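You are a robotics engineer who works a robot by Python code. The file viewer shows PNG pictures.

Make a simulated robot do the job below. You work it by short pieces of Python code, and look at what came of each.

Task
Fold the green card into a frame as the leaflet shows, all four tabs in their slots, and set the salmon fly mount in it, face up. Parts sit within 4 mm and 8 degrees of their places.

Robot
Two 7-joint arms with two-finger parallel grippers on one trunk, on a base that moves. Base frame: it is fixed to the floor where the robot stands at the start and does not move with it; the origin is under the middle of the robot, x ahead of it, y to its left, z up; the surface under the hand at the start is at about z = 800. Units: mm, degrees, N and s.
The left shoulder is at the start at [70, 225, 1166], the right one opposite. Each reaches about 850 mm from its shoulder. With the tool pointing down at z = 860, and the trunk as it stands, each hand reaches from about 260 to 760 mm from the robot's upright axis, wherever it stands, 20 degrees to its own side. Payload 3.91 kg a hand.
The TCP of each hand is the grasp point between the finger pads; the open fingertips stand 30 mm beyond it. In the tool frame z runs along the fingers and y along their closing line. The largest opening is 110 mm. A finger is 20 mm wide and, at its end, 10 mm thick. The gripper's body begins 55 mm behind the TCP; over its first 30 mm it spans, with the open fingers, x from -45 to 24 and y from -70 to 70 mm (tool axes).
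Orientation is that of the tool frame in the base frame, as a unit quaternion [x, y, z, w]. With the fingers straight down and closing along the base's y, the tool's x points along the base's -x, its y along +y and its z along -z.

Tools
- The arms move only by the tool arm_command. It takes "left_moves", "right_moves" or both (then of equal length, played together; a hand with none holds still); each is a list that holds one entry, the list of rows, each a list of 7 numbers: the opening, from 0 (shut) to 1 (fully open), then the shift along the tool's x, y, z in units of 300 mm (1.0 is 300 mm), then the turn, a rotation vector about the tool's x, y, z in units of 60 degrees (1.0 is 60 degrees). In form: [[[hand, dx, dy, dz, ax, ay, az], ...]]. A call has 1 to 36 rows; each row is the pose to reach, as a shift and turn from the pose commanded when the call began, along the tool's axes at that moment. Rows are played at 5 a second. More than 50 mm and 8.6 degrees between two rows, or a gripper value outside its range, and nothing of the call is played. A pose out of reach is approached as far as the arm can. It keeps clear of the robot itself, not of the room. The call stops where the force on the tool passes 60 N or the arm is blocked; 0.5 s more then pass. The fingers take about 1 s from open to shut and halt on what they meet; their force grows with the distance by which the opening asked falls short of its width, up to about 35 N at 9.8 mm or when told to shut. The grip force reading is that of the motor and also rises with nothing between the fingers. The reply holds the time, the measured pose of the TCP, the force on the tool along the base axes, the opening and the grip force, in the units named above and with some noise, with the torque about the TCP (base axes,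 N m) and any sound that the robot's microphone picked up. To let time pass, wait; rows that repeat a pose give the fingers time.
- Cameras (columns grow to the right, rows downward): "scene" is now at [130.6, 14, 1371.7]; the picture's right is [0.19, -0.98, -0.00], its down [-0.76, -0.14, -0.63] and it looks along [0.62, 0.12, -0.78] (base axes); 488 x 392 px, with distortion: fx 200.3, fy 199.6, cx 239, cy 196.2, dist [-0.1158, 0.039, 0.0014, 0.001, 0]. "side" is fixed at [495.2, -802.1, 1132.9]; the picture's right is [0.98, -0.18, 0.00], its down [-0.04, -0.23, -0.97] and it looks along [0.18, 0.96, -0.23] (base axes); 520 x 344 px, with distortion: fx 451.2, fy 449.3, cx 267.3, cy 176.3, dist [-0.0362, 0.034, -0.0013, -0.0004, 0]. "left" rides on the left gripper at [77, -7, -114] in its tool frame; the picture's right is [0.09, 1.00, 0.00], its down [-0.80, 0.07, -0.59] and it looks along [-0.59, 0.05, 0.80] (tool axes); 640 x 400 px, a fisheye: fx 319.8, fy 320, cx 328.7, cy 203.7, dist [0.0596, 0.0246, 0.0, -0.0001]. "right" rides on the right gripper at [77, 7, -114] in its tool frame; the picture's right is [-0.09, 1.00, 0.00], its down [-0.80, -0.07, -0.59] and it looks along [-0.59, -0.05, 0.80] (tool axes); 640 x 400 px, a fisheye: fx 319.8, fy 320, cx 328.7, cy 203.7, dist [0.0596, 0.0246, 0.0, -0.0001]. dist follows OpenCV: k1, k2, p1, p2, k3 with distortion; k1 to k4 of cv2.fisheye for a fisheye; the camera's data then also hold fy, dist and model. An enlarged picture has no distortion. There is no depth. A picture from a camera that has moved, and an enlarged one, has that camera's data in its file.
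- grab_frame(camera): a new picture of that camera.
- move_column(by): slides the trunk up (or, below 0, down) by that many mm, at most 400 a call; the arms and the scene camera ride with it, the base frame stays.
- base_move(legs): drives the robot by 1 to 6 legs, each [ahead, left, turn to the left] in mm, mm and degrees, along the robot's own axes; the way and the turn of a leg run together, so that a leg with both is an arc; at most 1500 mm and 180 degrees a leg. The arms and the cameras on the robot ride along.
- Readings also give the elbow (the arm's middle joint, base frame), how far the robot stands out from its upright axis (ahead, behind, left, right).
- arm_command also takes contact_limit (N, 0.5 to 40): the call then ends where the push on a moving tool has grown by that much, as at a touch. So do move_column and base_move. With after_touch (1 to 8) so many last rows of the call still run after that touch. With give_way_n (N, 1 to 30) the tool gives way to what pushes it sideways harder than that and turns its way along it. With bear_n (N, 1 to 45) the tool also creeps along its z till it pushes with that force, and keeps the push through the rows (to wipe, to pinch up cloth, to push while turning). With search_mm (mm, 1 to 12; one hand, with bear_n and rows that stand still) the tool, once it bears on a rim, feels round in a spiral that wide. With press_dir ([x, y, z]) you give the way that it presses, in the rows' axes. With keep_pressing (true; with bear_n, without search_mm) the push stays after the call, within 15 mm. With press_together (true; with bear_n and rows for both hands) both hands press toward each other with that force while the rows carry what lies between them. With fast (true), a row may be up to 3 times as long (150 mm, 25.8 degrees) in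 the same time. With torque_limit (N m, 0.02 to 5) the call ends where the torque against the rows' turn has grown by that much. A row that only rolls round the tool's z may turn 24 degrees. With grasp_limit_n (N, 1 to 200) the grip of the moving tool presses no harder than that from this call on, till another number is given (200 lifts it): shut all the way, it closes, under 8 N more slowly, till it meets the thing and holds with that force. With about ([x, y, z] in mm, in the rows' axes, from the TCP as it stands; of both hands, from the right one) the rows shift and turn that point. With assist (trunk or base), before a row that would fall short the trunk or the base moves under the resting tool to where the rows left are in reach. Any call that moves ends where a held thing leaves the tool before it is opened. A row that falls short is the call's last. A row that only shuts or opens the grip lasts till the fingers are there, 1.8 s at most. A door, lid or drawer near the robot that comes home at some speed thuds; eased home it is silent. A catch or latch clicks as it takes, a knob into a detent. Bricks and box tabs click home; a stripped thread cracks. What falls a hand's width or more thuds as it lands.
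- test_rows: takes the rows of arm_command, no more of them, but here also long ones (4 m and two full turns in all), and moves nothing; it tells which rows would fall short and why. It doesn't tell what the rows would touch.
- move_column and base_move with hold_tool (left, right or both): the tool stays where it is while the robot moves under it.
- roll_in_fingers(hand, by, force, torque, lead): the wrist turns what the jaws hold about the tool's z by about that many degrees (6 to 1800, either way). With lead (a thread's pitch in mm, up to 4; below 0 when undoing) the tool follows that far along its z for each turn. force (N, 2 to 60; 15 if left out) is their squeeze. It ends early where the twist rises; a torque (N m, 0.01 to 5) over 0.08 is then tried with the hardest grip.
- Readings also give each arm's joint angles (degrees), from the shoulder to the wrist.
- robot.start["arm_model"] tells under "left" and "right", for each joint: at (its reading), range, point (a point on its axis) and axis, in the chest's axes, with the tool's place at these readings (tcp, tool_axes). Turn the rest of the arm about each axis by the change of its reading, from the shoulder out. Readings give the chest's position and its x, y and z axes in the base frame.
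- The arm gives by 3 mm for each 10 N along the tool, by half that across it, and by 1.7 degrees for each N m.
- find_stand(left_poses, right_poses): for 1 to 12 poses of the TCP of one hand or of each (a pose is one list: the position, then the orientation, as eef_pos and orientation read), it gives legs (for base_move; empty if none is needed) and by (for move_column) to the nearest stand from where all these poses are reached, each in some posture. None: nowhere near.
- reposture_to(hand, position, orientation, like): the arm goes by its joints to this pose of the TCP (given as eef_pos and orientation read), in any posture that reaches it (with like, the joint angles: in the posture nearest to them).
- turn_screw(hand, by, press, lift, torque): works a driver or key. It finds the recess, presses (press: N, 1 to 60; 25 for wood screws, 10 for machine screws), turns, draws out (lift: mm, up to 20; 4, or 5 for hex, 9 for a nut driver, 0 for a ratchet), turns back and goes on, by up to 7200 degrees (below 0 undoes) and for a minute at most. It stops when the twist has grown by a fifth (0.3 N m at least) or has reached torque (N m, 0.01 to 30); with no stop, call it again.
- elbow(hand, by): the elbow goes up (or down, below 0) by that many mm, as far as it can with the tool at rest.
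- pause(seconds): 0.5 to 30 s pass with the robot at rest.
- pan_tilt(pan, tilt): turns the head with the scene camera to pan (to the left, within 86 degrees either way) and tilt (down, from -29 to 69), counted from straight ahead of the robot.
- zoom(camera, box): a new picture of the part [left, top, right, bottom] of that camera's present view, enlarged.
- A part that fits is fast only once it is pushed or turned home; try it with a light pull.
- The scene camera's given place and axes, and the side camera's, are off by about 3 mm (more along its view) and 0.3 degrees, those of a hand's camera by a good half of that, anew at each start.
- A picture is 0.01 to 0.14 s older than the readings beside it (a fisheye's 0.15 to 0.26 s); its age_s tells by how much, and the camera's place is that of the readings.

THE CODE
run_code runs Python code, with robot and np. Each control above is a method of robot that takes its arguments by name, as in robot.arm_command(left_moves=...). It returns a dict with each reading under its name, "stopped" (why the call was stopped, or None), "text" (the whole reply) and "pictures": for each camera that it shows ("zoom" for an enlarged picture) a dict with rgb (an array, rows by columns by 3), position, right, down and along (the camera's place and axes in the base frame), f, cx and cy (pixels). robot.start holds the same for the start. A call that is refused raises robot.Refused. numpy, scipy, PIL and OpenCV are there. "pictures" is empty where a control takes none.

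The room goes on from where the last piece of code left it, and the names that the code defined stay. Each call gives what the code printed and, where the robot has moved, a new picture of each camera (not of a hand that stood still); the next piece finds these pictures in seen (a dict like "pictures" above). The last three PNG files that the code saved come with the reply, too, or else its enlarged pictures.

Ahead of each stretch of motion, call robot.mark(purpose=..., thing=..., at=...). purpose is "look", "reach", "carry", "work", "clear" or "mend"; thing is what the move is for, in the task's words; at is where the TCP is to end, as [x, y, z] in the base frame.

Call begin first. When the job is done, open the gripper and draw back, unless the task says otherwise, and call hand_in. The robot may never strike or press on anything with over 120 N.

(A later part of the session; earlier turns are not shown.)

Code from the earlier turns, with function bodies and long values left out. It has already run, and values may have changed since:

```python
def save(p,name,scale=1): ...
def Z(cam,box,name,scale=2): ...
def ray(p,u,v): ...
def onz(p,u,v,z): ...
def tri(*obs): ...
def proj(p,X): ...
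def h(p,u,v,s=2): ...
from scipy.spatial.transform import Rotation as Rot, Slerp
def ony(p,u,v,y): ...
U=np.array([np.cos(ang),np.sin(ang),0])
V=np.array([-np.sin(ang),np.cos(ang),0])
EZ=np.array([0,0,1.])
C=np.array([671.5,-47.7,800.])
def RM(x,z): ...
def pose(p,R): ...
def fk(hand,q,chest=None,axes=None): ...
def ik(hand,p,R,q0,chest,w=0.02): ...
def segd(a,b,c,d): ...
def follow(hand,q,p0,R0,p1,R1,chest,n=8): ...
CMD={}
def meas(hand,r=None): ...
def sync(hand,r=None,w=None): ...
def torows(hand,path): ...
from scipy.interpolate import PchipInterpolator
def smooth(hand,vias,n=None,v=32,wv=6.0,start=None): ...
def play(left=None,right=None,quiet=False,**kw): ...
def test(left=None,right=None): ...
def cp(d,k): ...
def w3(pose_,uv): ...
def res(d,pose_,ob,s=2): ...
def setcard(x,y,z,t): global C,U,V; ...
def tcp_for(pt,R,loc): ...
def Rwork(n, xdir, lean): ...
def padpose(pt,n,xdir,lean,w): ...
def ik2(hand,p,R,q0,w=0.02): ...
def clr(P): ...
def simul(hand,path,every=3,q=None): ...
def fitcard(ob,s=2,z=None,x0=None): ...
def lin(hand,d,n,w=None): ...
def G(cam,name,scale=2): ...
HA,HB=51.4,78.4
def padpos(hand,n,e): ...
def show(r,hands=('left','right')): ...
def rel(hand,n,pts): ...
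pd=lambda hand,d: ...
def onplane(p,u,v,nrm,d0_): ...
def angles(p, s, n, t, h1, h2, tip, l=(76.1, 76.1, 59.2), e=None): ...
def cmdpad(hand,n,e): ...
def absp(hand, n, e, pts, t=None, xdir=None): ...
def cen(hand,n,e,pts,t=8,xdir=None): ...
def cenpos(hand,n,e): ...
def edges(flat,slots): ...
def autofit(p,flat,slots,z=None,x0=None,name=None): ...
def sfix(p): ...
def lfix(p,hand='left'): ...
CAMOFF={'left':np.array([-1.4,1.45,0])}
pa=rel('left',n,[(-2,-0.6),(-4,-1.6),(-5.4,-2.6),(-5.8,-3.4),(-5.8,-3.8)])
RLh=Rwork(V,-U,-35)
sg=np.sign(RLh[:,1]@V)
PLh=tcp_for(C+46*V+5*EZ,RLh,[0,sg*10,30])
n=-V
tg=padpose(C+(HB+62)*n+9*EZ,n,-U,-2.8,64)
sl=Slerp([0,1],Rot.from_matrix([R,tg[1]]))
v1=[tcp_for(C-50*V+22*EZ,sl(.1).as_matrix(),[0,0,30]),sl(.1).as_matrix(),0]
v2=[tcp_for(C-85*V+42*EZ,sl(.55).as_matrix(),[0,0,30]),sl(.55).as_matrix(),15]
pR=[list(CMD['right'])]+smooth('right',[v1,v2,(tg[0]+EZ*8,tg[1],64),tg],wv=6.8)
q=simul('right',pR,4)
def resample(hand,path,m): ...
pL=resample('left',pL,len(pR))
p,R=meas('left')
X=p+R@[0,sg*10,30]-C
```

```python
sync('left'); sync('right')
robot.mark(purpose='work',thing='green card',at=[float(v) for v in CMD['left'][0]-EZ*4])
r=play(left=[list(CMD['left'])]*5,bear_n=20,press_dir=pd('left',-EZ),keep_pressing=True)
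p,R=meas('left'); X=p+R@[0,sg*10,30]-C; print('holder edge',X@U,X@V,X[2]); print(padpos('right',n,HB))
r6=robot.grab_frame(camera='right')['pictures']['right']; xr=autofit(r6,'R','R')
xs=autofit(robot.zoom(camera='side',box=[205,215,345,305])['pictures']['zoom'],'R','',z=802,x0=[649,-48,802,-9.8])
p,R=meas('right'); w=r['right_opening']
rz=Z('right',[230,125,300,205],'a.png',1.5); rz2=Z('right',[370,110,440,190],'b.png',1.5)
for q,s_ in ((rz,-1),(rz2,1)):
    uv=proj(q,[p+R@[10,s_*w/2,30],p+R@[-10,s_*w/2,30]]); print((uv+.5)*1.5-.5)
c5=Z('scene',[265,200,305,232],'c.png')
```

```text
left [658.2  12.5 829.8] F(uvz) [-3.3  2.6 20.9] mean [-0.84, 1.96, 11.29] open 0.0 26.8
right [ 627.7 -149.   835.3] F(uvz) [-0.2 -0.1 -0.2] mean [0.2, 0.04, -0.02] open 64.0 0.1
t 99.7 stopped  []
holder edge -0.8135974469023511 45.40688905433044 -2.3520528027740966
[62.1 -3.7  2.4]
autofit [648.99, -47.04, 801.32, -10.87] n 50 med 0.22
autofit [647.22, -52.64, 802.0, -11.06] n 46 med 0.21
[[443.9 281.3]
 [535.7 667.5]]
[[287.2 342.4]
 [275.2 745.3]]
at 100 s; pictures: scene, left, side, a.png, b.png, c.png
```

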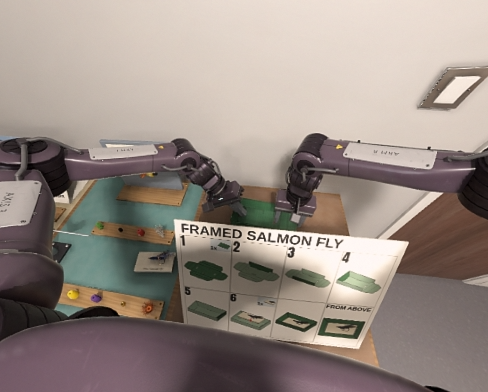

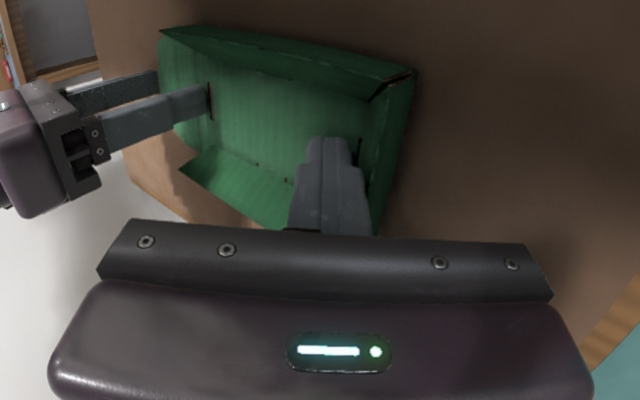

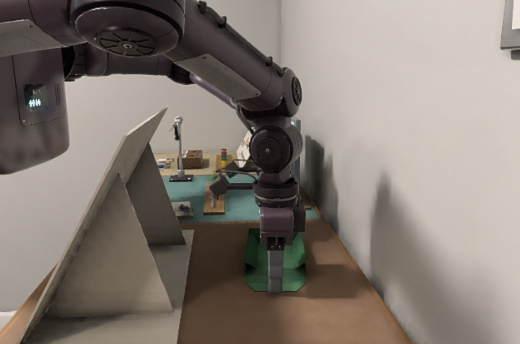

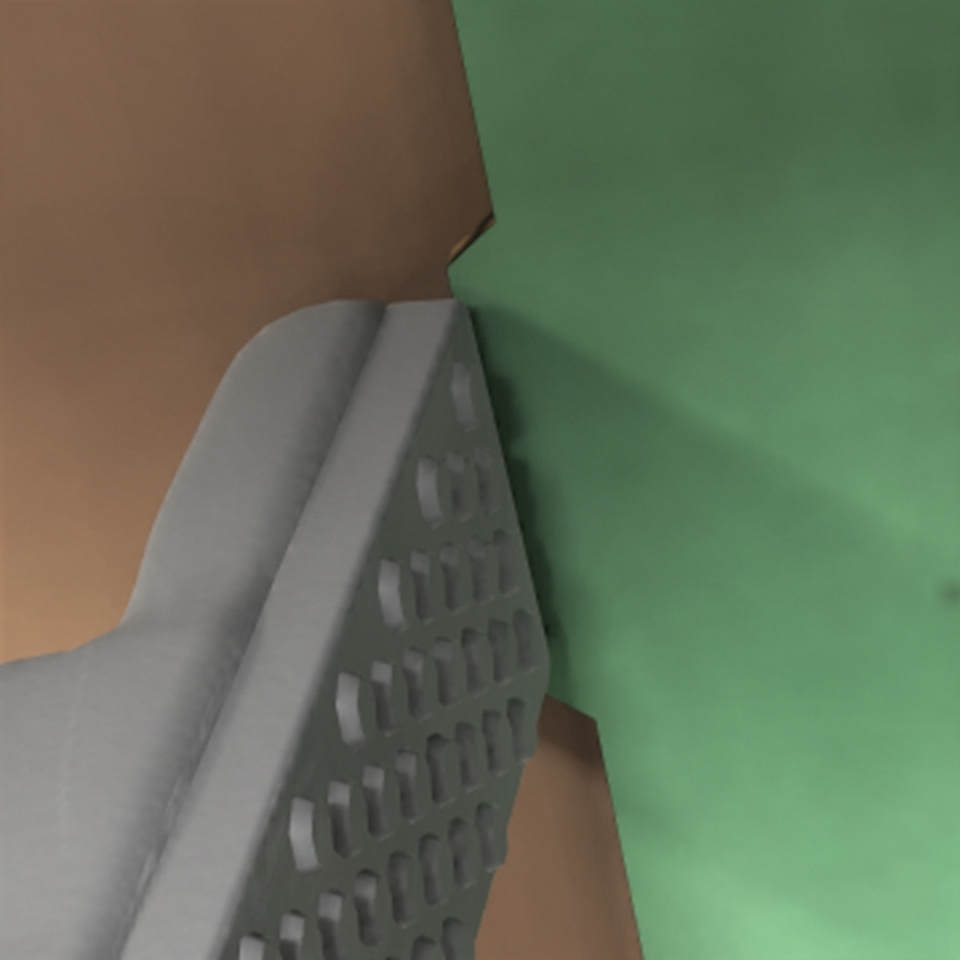

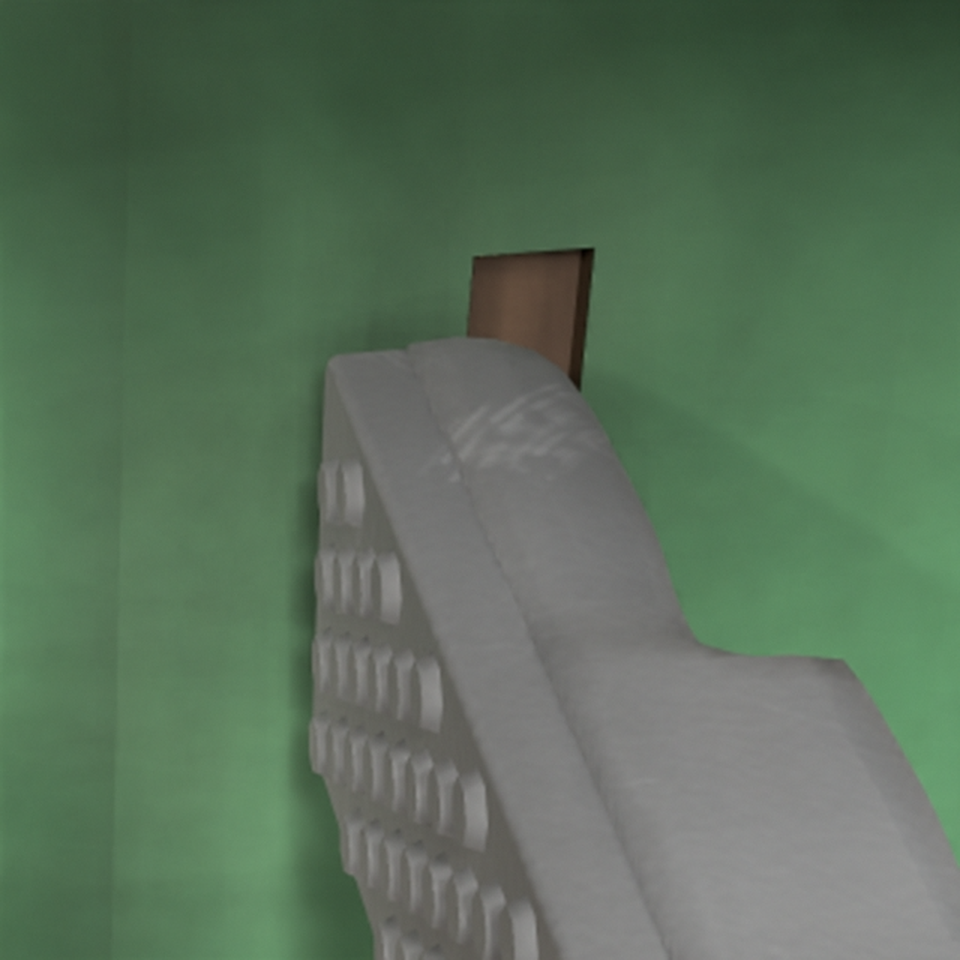

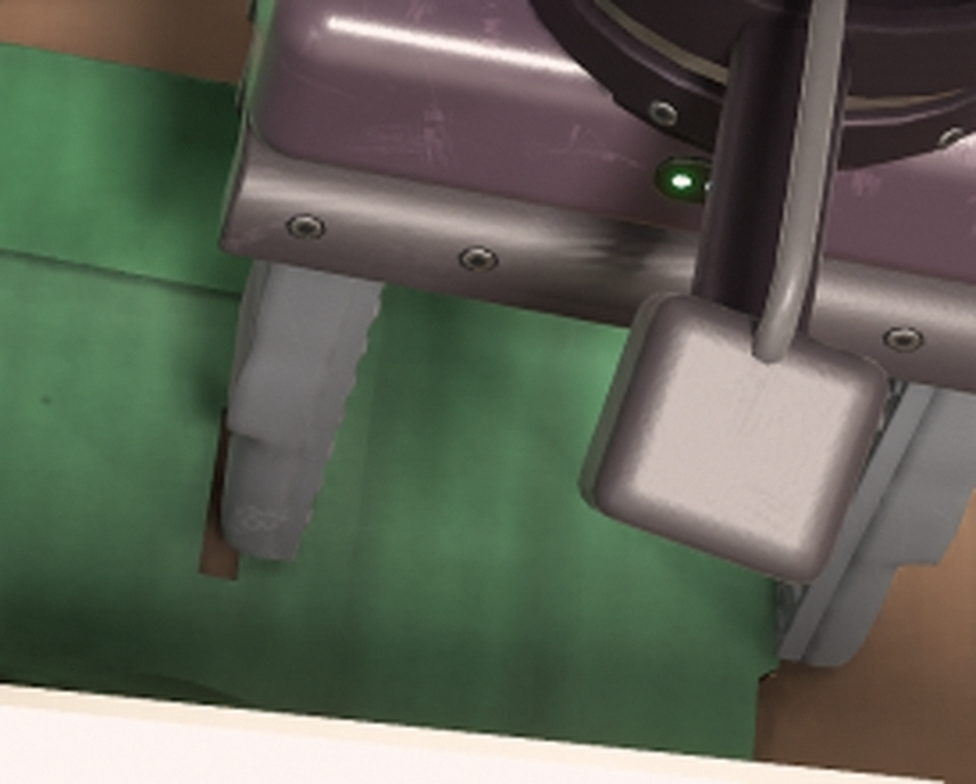

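```python
CAMOFF['right']=np.array([0.7,-1.5,0])
setcard(648,-48.4,801.8,-10.9); n=-V; sync('right')
u0,t0,z0=cmdpad('right',n,HB); print(u0,t0,z0)
pa=absp('right',n,HB,[(u0+2.5,z0),(u0+4,z0-0.8),(u0+4.2,z0-2.3),(u0+4.2,z0-3.8),(u0+4.2,z0-5.3),(u0+4.2,z0-6.8),(u0+4.2,z0-8.3)])
robot.mark(purpose='reach',thing='right flap of the green card',at=[float(v) for v in pa[-3][0]])
r=play(right=pa,contact_limit=2); print(padpos('right',n,HB),cenpos('right',n,HB))
rz=Z('right',[230,125,300,205],'a.png',1); 
robot.mark(purpose='work',thing='right flap of the green card',at=[float(v) for v in CMD['right'][0]-n*3+EZ*3])
r=play(right=rel('right',n,[(0,-0.3),(0,-0.6),(0,-0.6),(0,-0.6)]),bear_n=6,press_dir=pd('right',-n)); print(padpos('right',n,HB))
rz=Z('right',[230,125,300,205],'b.png',1.5); s5=Z('side',[245,262,315,305],'c.png')
```

```text
55.320811012887276 -0.4889014366532683 2.5679660219916514
left [658.3  12.4 829.8] F(uvz) [-3.6  3.2 20.4] mean None open 0.0 26.5
right [ 626.5 -154.4  830.6] F(uvz) [ 0.6 -0.6  0.5] mean None open 64.0 0.1
t 101.3 stopped stopped in row 5 (right hand): the force on the tool changed by as much as was asked; the  []
[60.9 -1.1 -2.1] [28.9 -1.  -1.2 -1.6]
left [658.3  12.4 829.9] F(uvz) [-3.9  3.6 20.7] mean [-2.42, 4.69, 19.88] open 0.0 26.9
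right [ 627.5 -151.   830.9] F(uvz) [ 0.4 -4.4  1.4] mean [-0.54, -3.91, 2.75] open 64.5 1.6
t 102.3 stopped  []
[57.7 -0.7 -1.7]
at 102 s; pictures: scene, side, a.png, b.png, c.png
```

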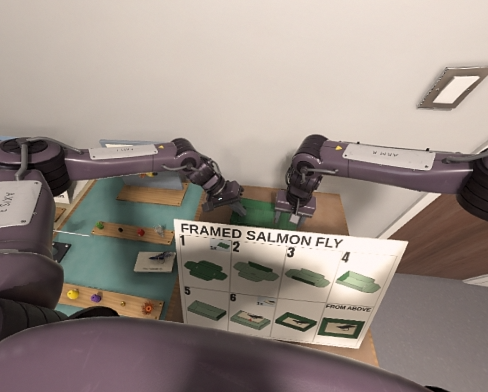

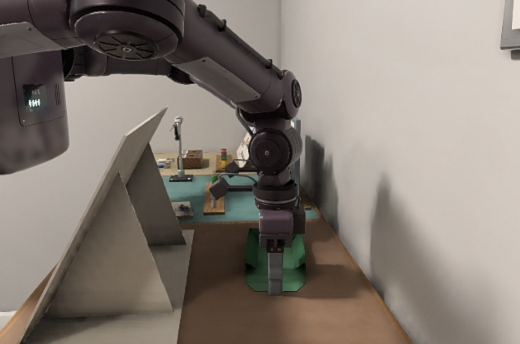

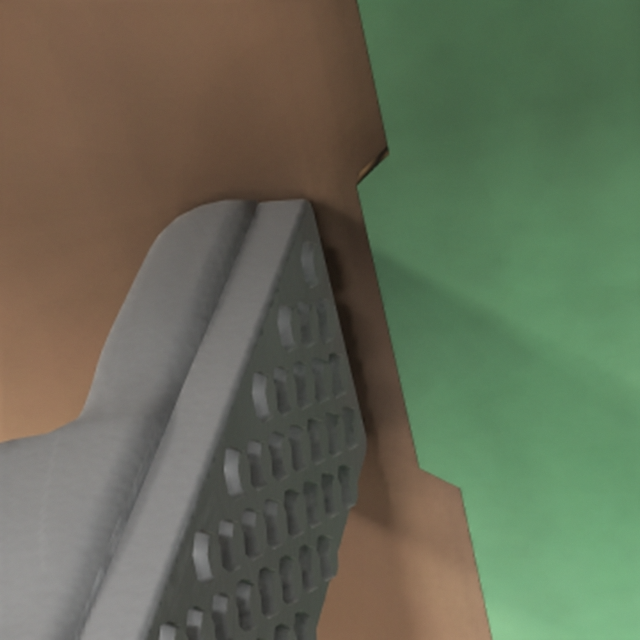

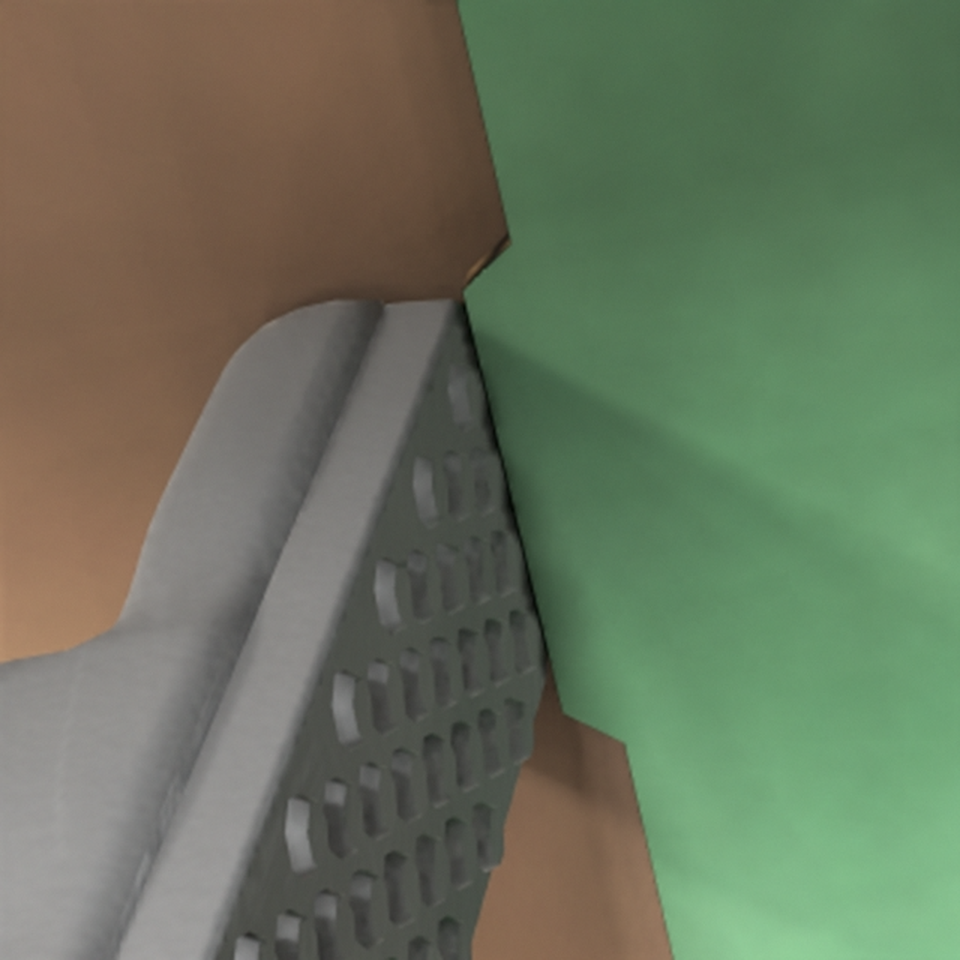

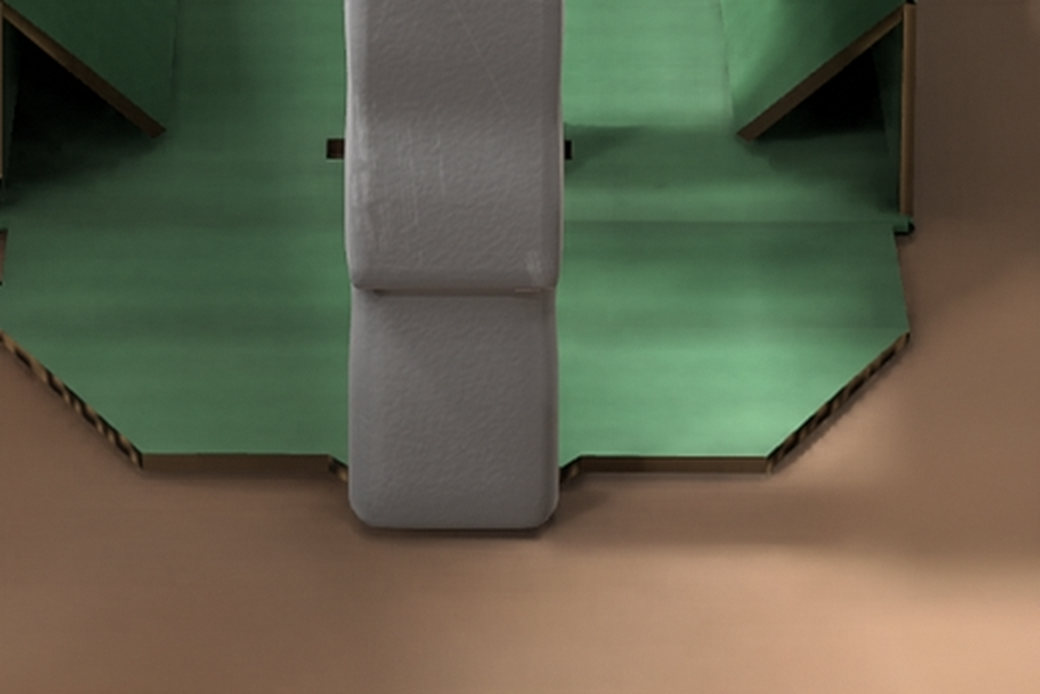

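```python
r=play(right=rel('right',n,[(0,0.8),(0,2.4),(0,4),(0,4.8)]),bear_n=5,press_dir=pd('right',-n)); print(padpos('right',n,HB))
s5=Z('side',[245,262,315,305],'c.png')
```

```text
left [658.3  12.3 829.9] F(uvz) [-4.   4.1 19.8] mean None open 0.0 27.5
right [ 628.2 -150.2  835.6] F(uvz) [ 1.1 -3.8  0.5] mean None open 64.7 2.8
t 103.4 stopped  []
[57.  -0.1  3.1]
at 103 s; pictures: scene, right, side, c.png
```

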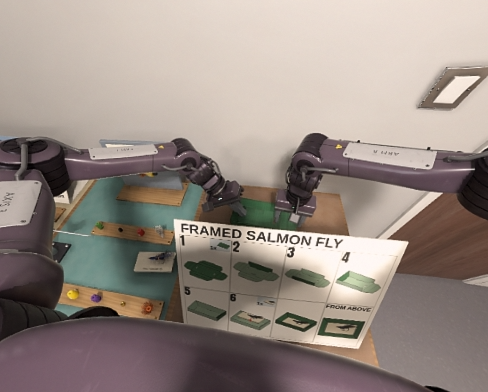

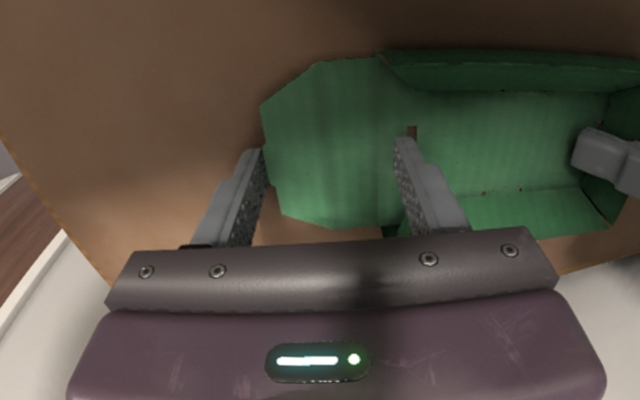

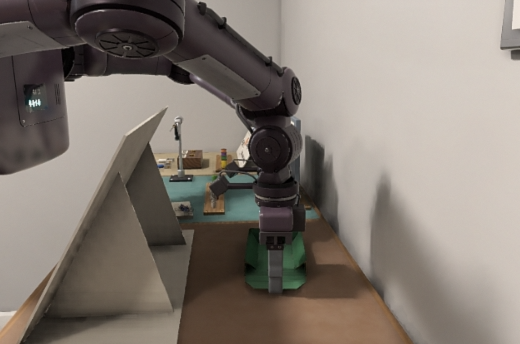

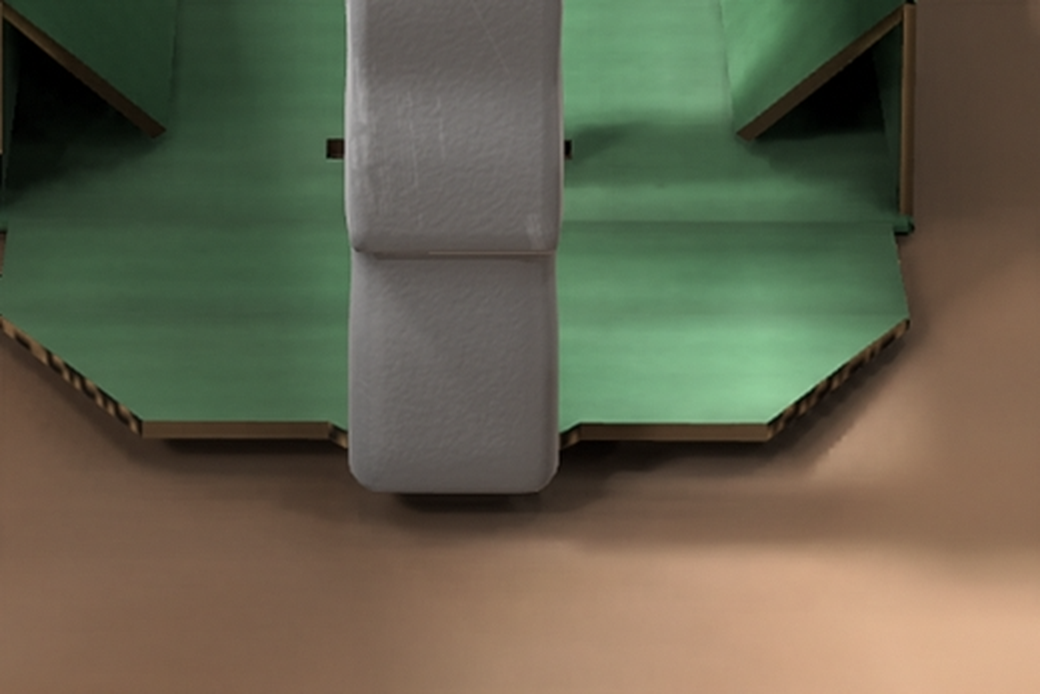

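```python
u0,t0,z0=cmdpad('right',n,HB)
pa=absp('right',n,HB,[(u0+1.5,z0,-1.8),(u0+3,z0-0.3,-2.2),(u0+3.6,z0-2.2,-2.6),(u0+3.6,z0-4),(u0+3.6,z0-5.4),(u0+3.6,z0-6.7),(u0+3.6,z0-8)])
r=play(right=pa,contact_limit=2); print(padpos('right',n,HB),cenpos('right',n,HB))
r=play(right=rel('right',n,[(0,-0.3),(0,-0.5),(0,-0.5)]),bear_n=6,press_dir=pd('right',-n)); print(padpos('right',n,HB))
rz=Z('right',[230,125,300,205],'b.png',1.5); s5=Z('side',[245,262,315,305],'c.png')
```

```text
left [658.3  12.4 829.8] F(uvz) [-4.5  3.3 19.5] mean None open 0.0 27.4
right [ 627.6 -151.9  832.7] F(uvz) [0.1 0.4 0.8] mean None open 63.8 0.1
t 105.0 stopped stopped in row 6 (right hand): the force on the tool changed by as much as was asked; the  []
[57.5 -0.8 -0.6] [25.6 -0.7  0.9 -2.8]
left [658.3  12.3 829.9] F(uvz) [-2.6  3.9 19.8] mean None open 0.0 27.2
right [ 627.5 -150.8  833.2] F(uvz) [-0.5 -6.1  1.2] mean None open 64.7 3.1
t 105.8 stopped  []
[57.  -1.3  0. ]
at 106 s; pictures: scene, right, side, b.png, c.png
```

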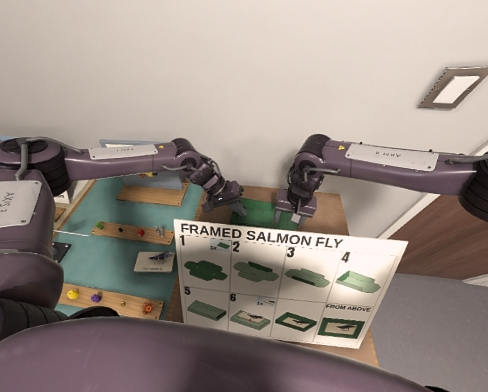

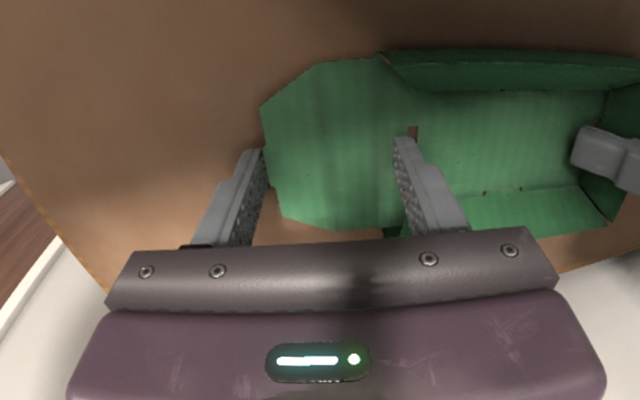

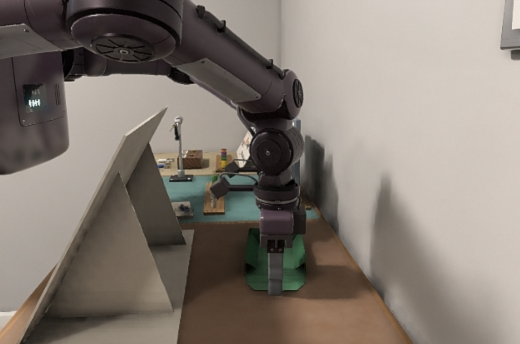

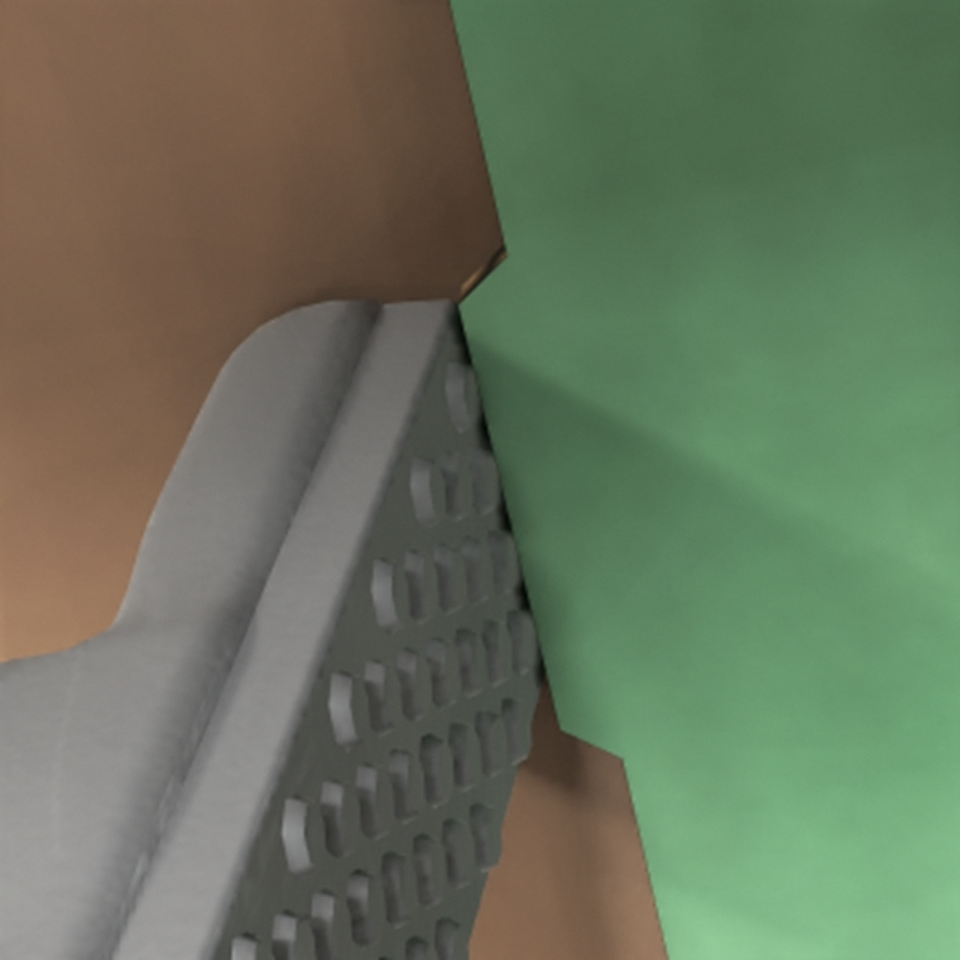

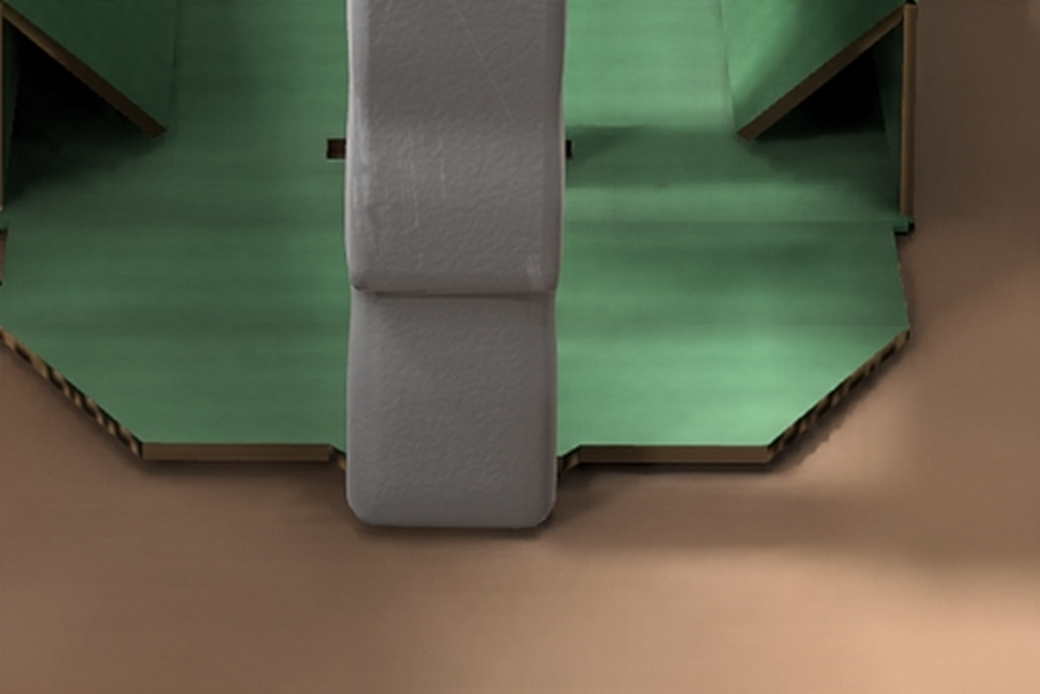

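```python
pa=rel('right',n,[(0,0.8),(0,2.5),(0,5),(-0.3,8),(-0.8,11.5),(-1.6,15),(-2.6,17.5)])
robot.mark(purpose='work',thing='right flap of the green card',at=[float(v) for v in pa[-1][0]-n*26+EZ*11])
r=play(right=pa,bear_n=6,press_dir=pd('right',-n)); print(padpos('right',n,HB),cenpos('right',n,HB))
if np.array(r['right_ft_force'])@n>2.5:
    u0,t0,z0=cmdpad('right',n,HB)
    pa=absp('right',n,HB,[(u0-2,z0+4,0),(u0-4.7,z0+8,3),(u0-8.6,28.6,6),(u0-14,31,7),(u0-20,31.5,5),(28.5,30,2),(27.5,29,1)])
    r=play(right=pa); print(padpos('right',n,HB),cenpos('right',n,HB))
rz=Z('right',[200,30,420,240],'b.png',1.5); l5=Z('left',[120,5,260,190],'a.png',1.5); c5=Z('scene',[255,185,315,233],'c.png')
```

```text
left [658.3  12.3 829.9] F(uvz) [-1.9  3.7 19.2] mean None open 0.0 27.1
right [ 628.8 -149.2  847.9] F(uvz) [-0.6 -4.2  1.2] mean None open 64.7 3.3
t 107.6 stopped  []
[55.2 -0.3 14.7] [22.9 -0.1 16.1 -2.6]
left [658.4  12.4 829.9] F(uvz) [-3.3  2.4 19.8] mean None open 0.0 26.8
right [ 635.4 -116.7  862.4] F(uvz) [-0.7 -1.1  0.6] mean None open 64.0 0.9
t 109.3 stopped  []
[23.6  0.8 31.2] [-8.4  0.8 30.6  1. ]
at 109 s; pictures: scene, right, side, b.png, a.png, c.png
```

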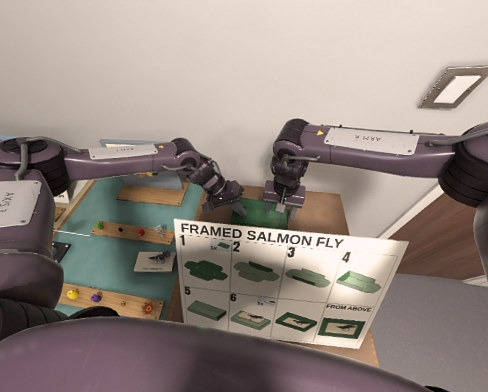

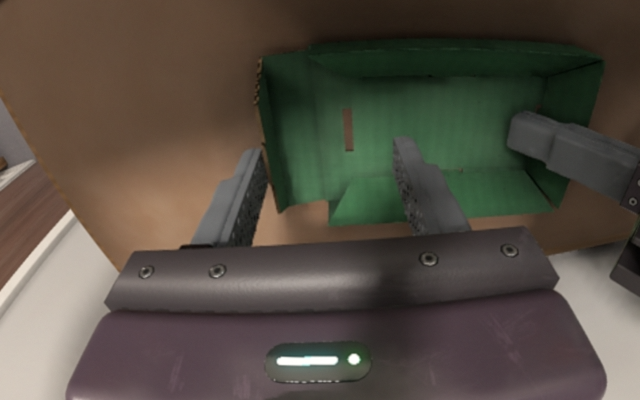

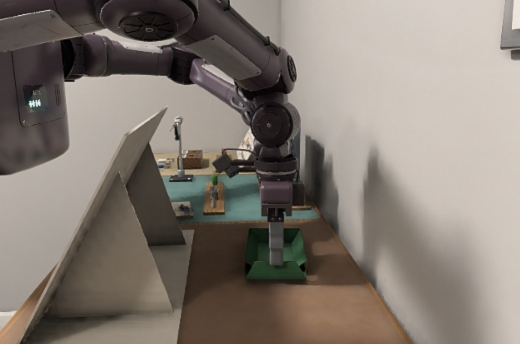

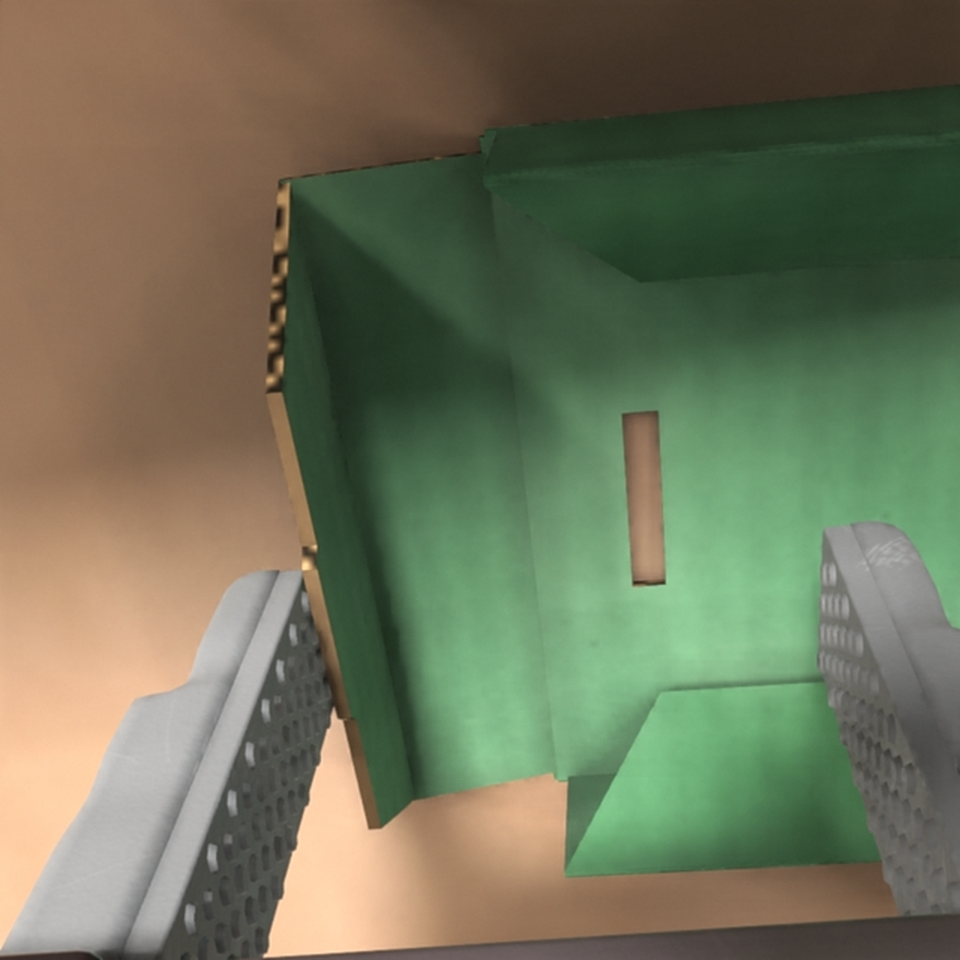

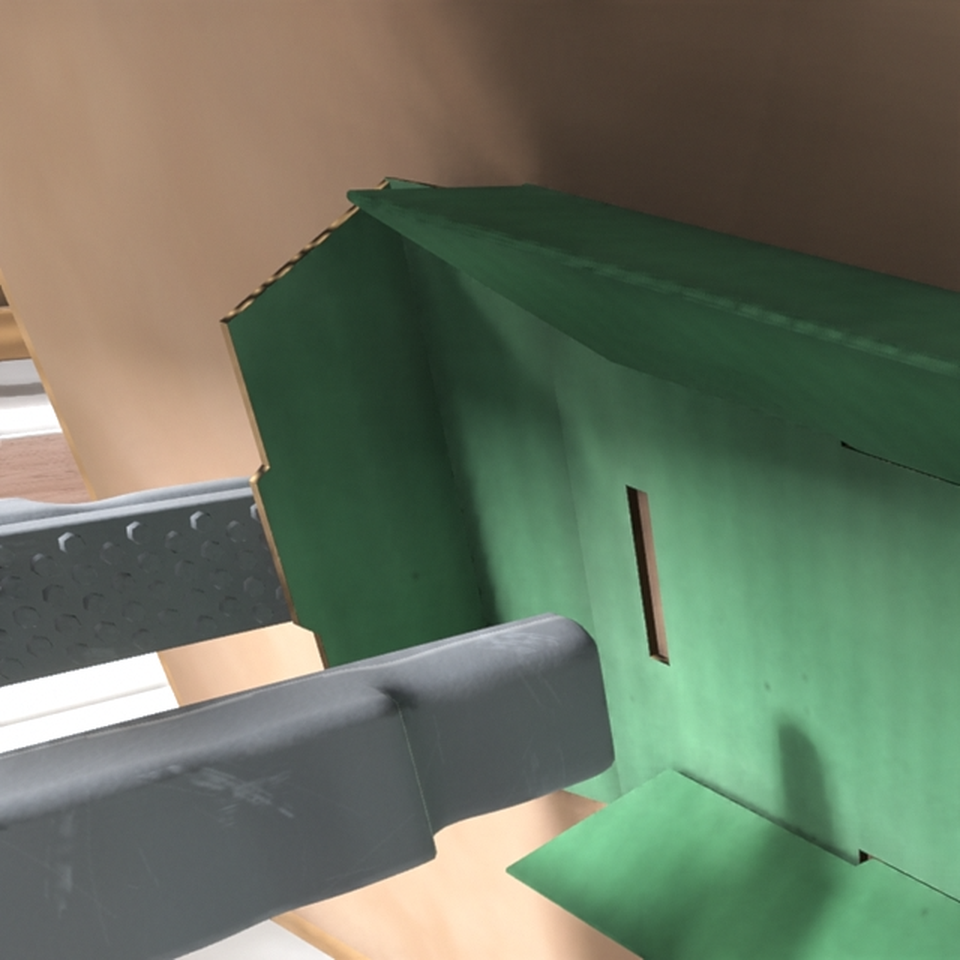

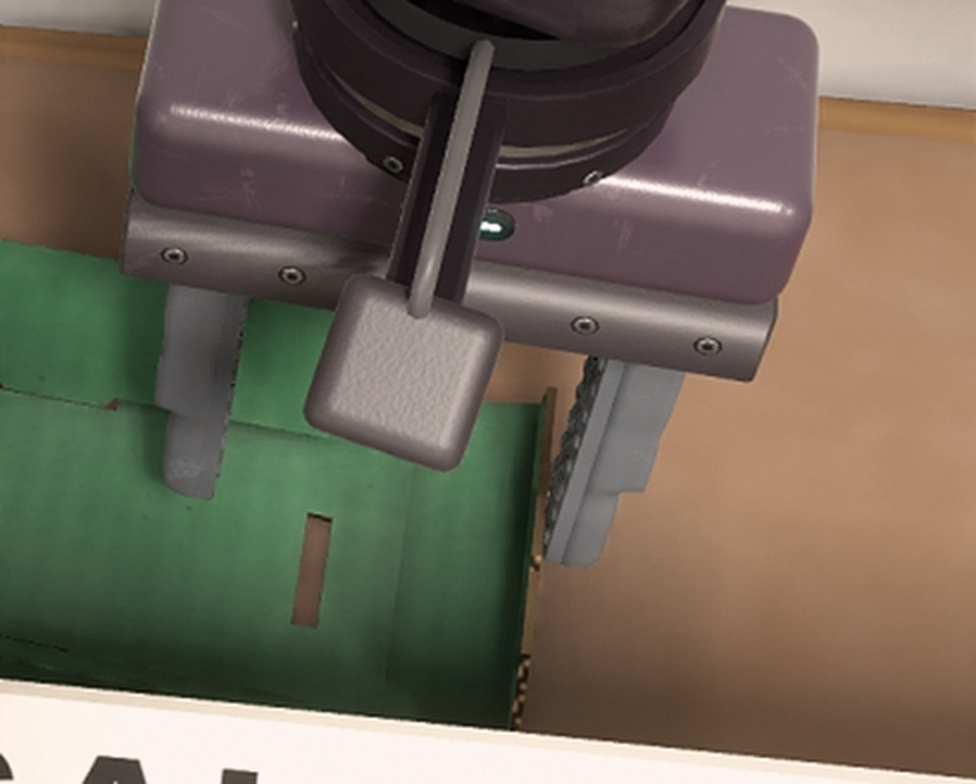

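```python
sync('right')
pa=absp('right',n,HB,[(22.8,28,0.5),(22,25,0),(21.5,24.8,0),(16,28.8,0,50),(8,32,0,33),(-1,32.6),(-10.3,30.6),(-18.5,26.3),(-24.3,22.3),(-26.8,20.4),(-27.2,20.1)],t=0)
robot.mark(purpose='work',thing='right flap of the green card',at=[float(v) for v in pa[-1][0]])
r=play(right=pa); print(padpos('right',n,HB),cenpos('right',n,HB))
rz=Z('right',[180,30,400,240],'b.png',1.5); l5=Z('left',[140,5,280,190],'a.png',1.5)
```

```text
left [658.4  12.3 829.8] F(uvz) [-2.9  2.6 18.9] mean None open 0.0 26.8
right [639.1 -82.4 851.5] F(uvz) [ 0.3  0.7 -0.4] mean None open 33.4 0.0
t 112.4 stopped  []
[-26.9  -2.3  19.6] [-43.6  -2.3  19.7  -0.5]
at 112 s; pictures: scene, right, side, b.png, a.png
```

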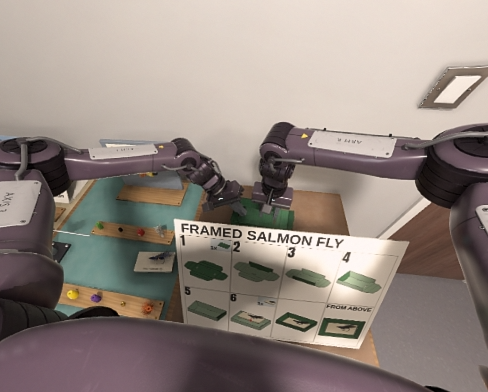

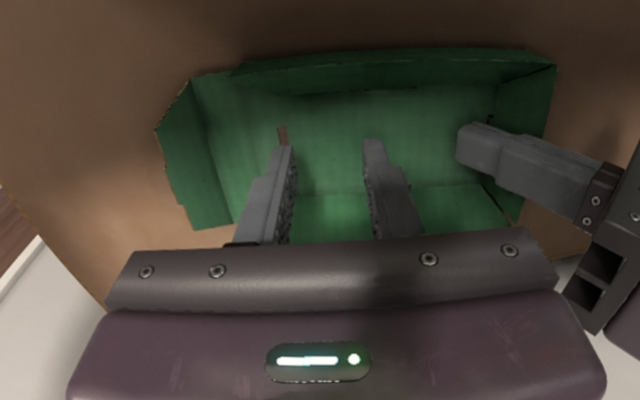

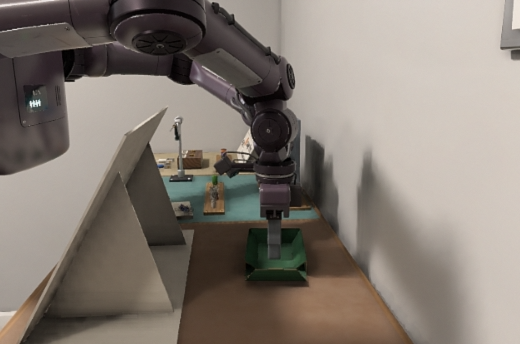

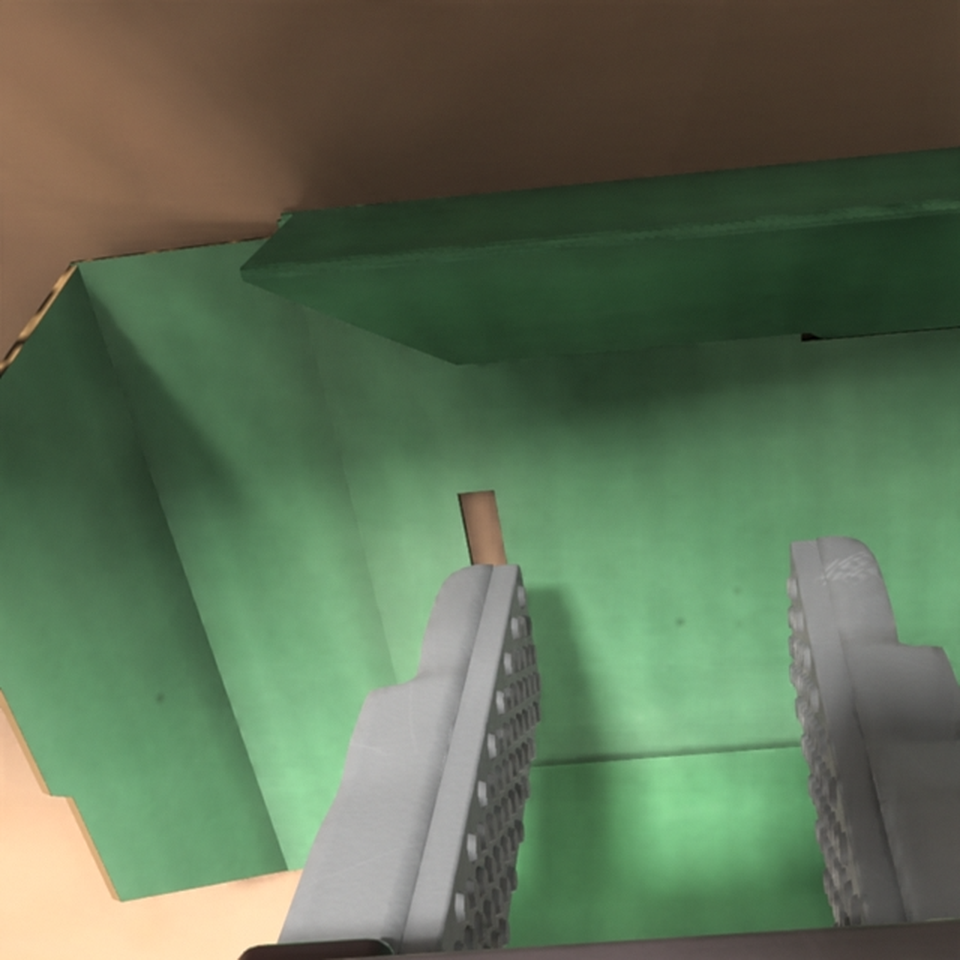

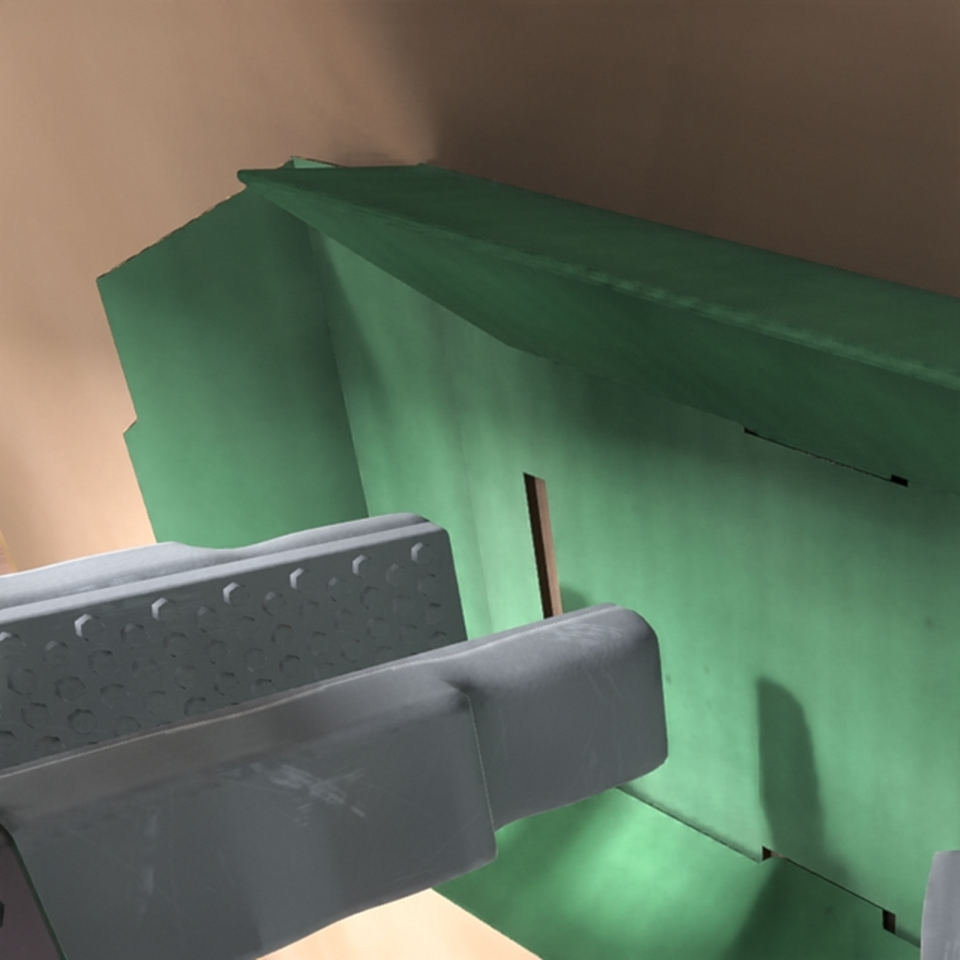

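```python
s5=Z('side',[238,245,318,295],'c.png'); rz=Z('right',[135,50,335,245],'b.png',1.5)
r6=robot.grab_frame(camera='right')['pictures']['right']
```

```text
at 112 s; pictures: c.png, b.png
```

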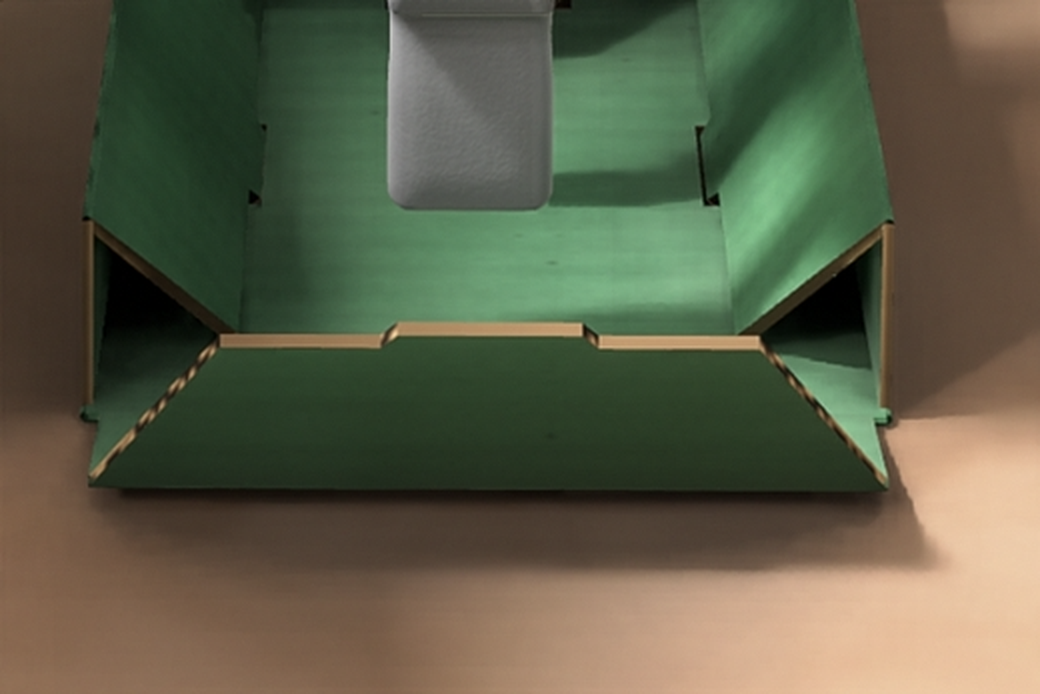

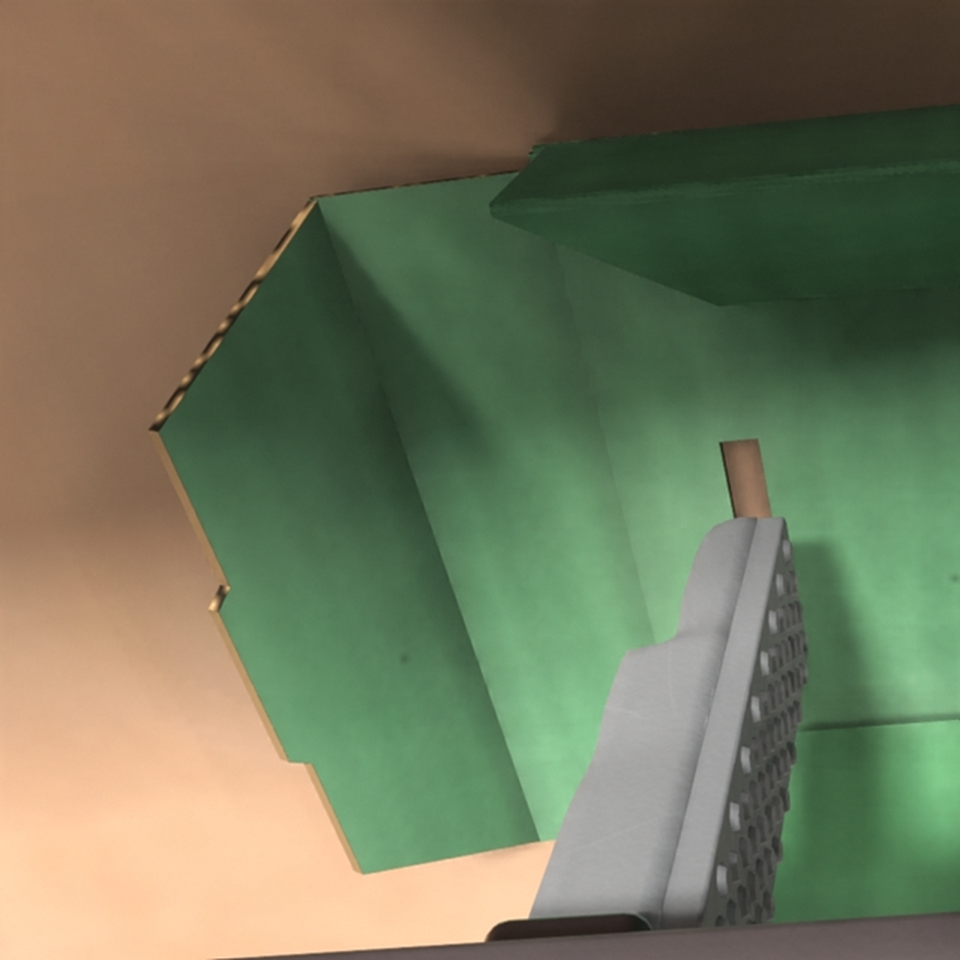

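```python
import inspect
pr=G('right','r.png'); ps=Z('side',[220,120,400,260],'s.png'); pl=G('left','l.png')
print(n, C, U, V)
```

```text
[-0.2 -1.  -0. ] [648.  -48.4 801.8] [ 1.  -0.2  0. ] [0.2 1.  0. ]
at 112 s; pictures: r.png, s.png, l.png
```

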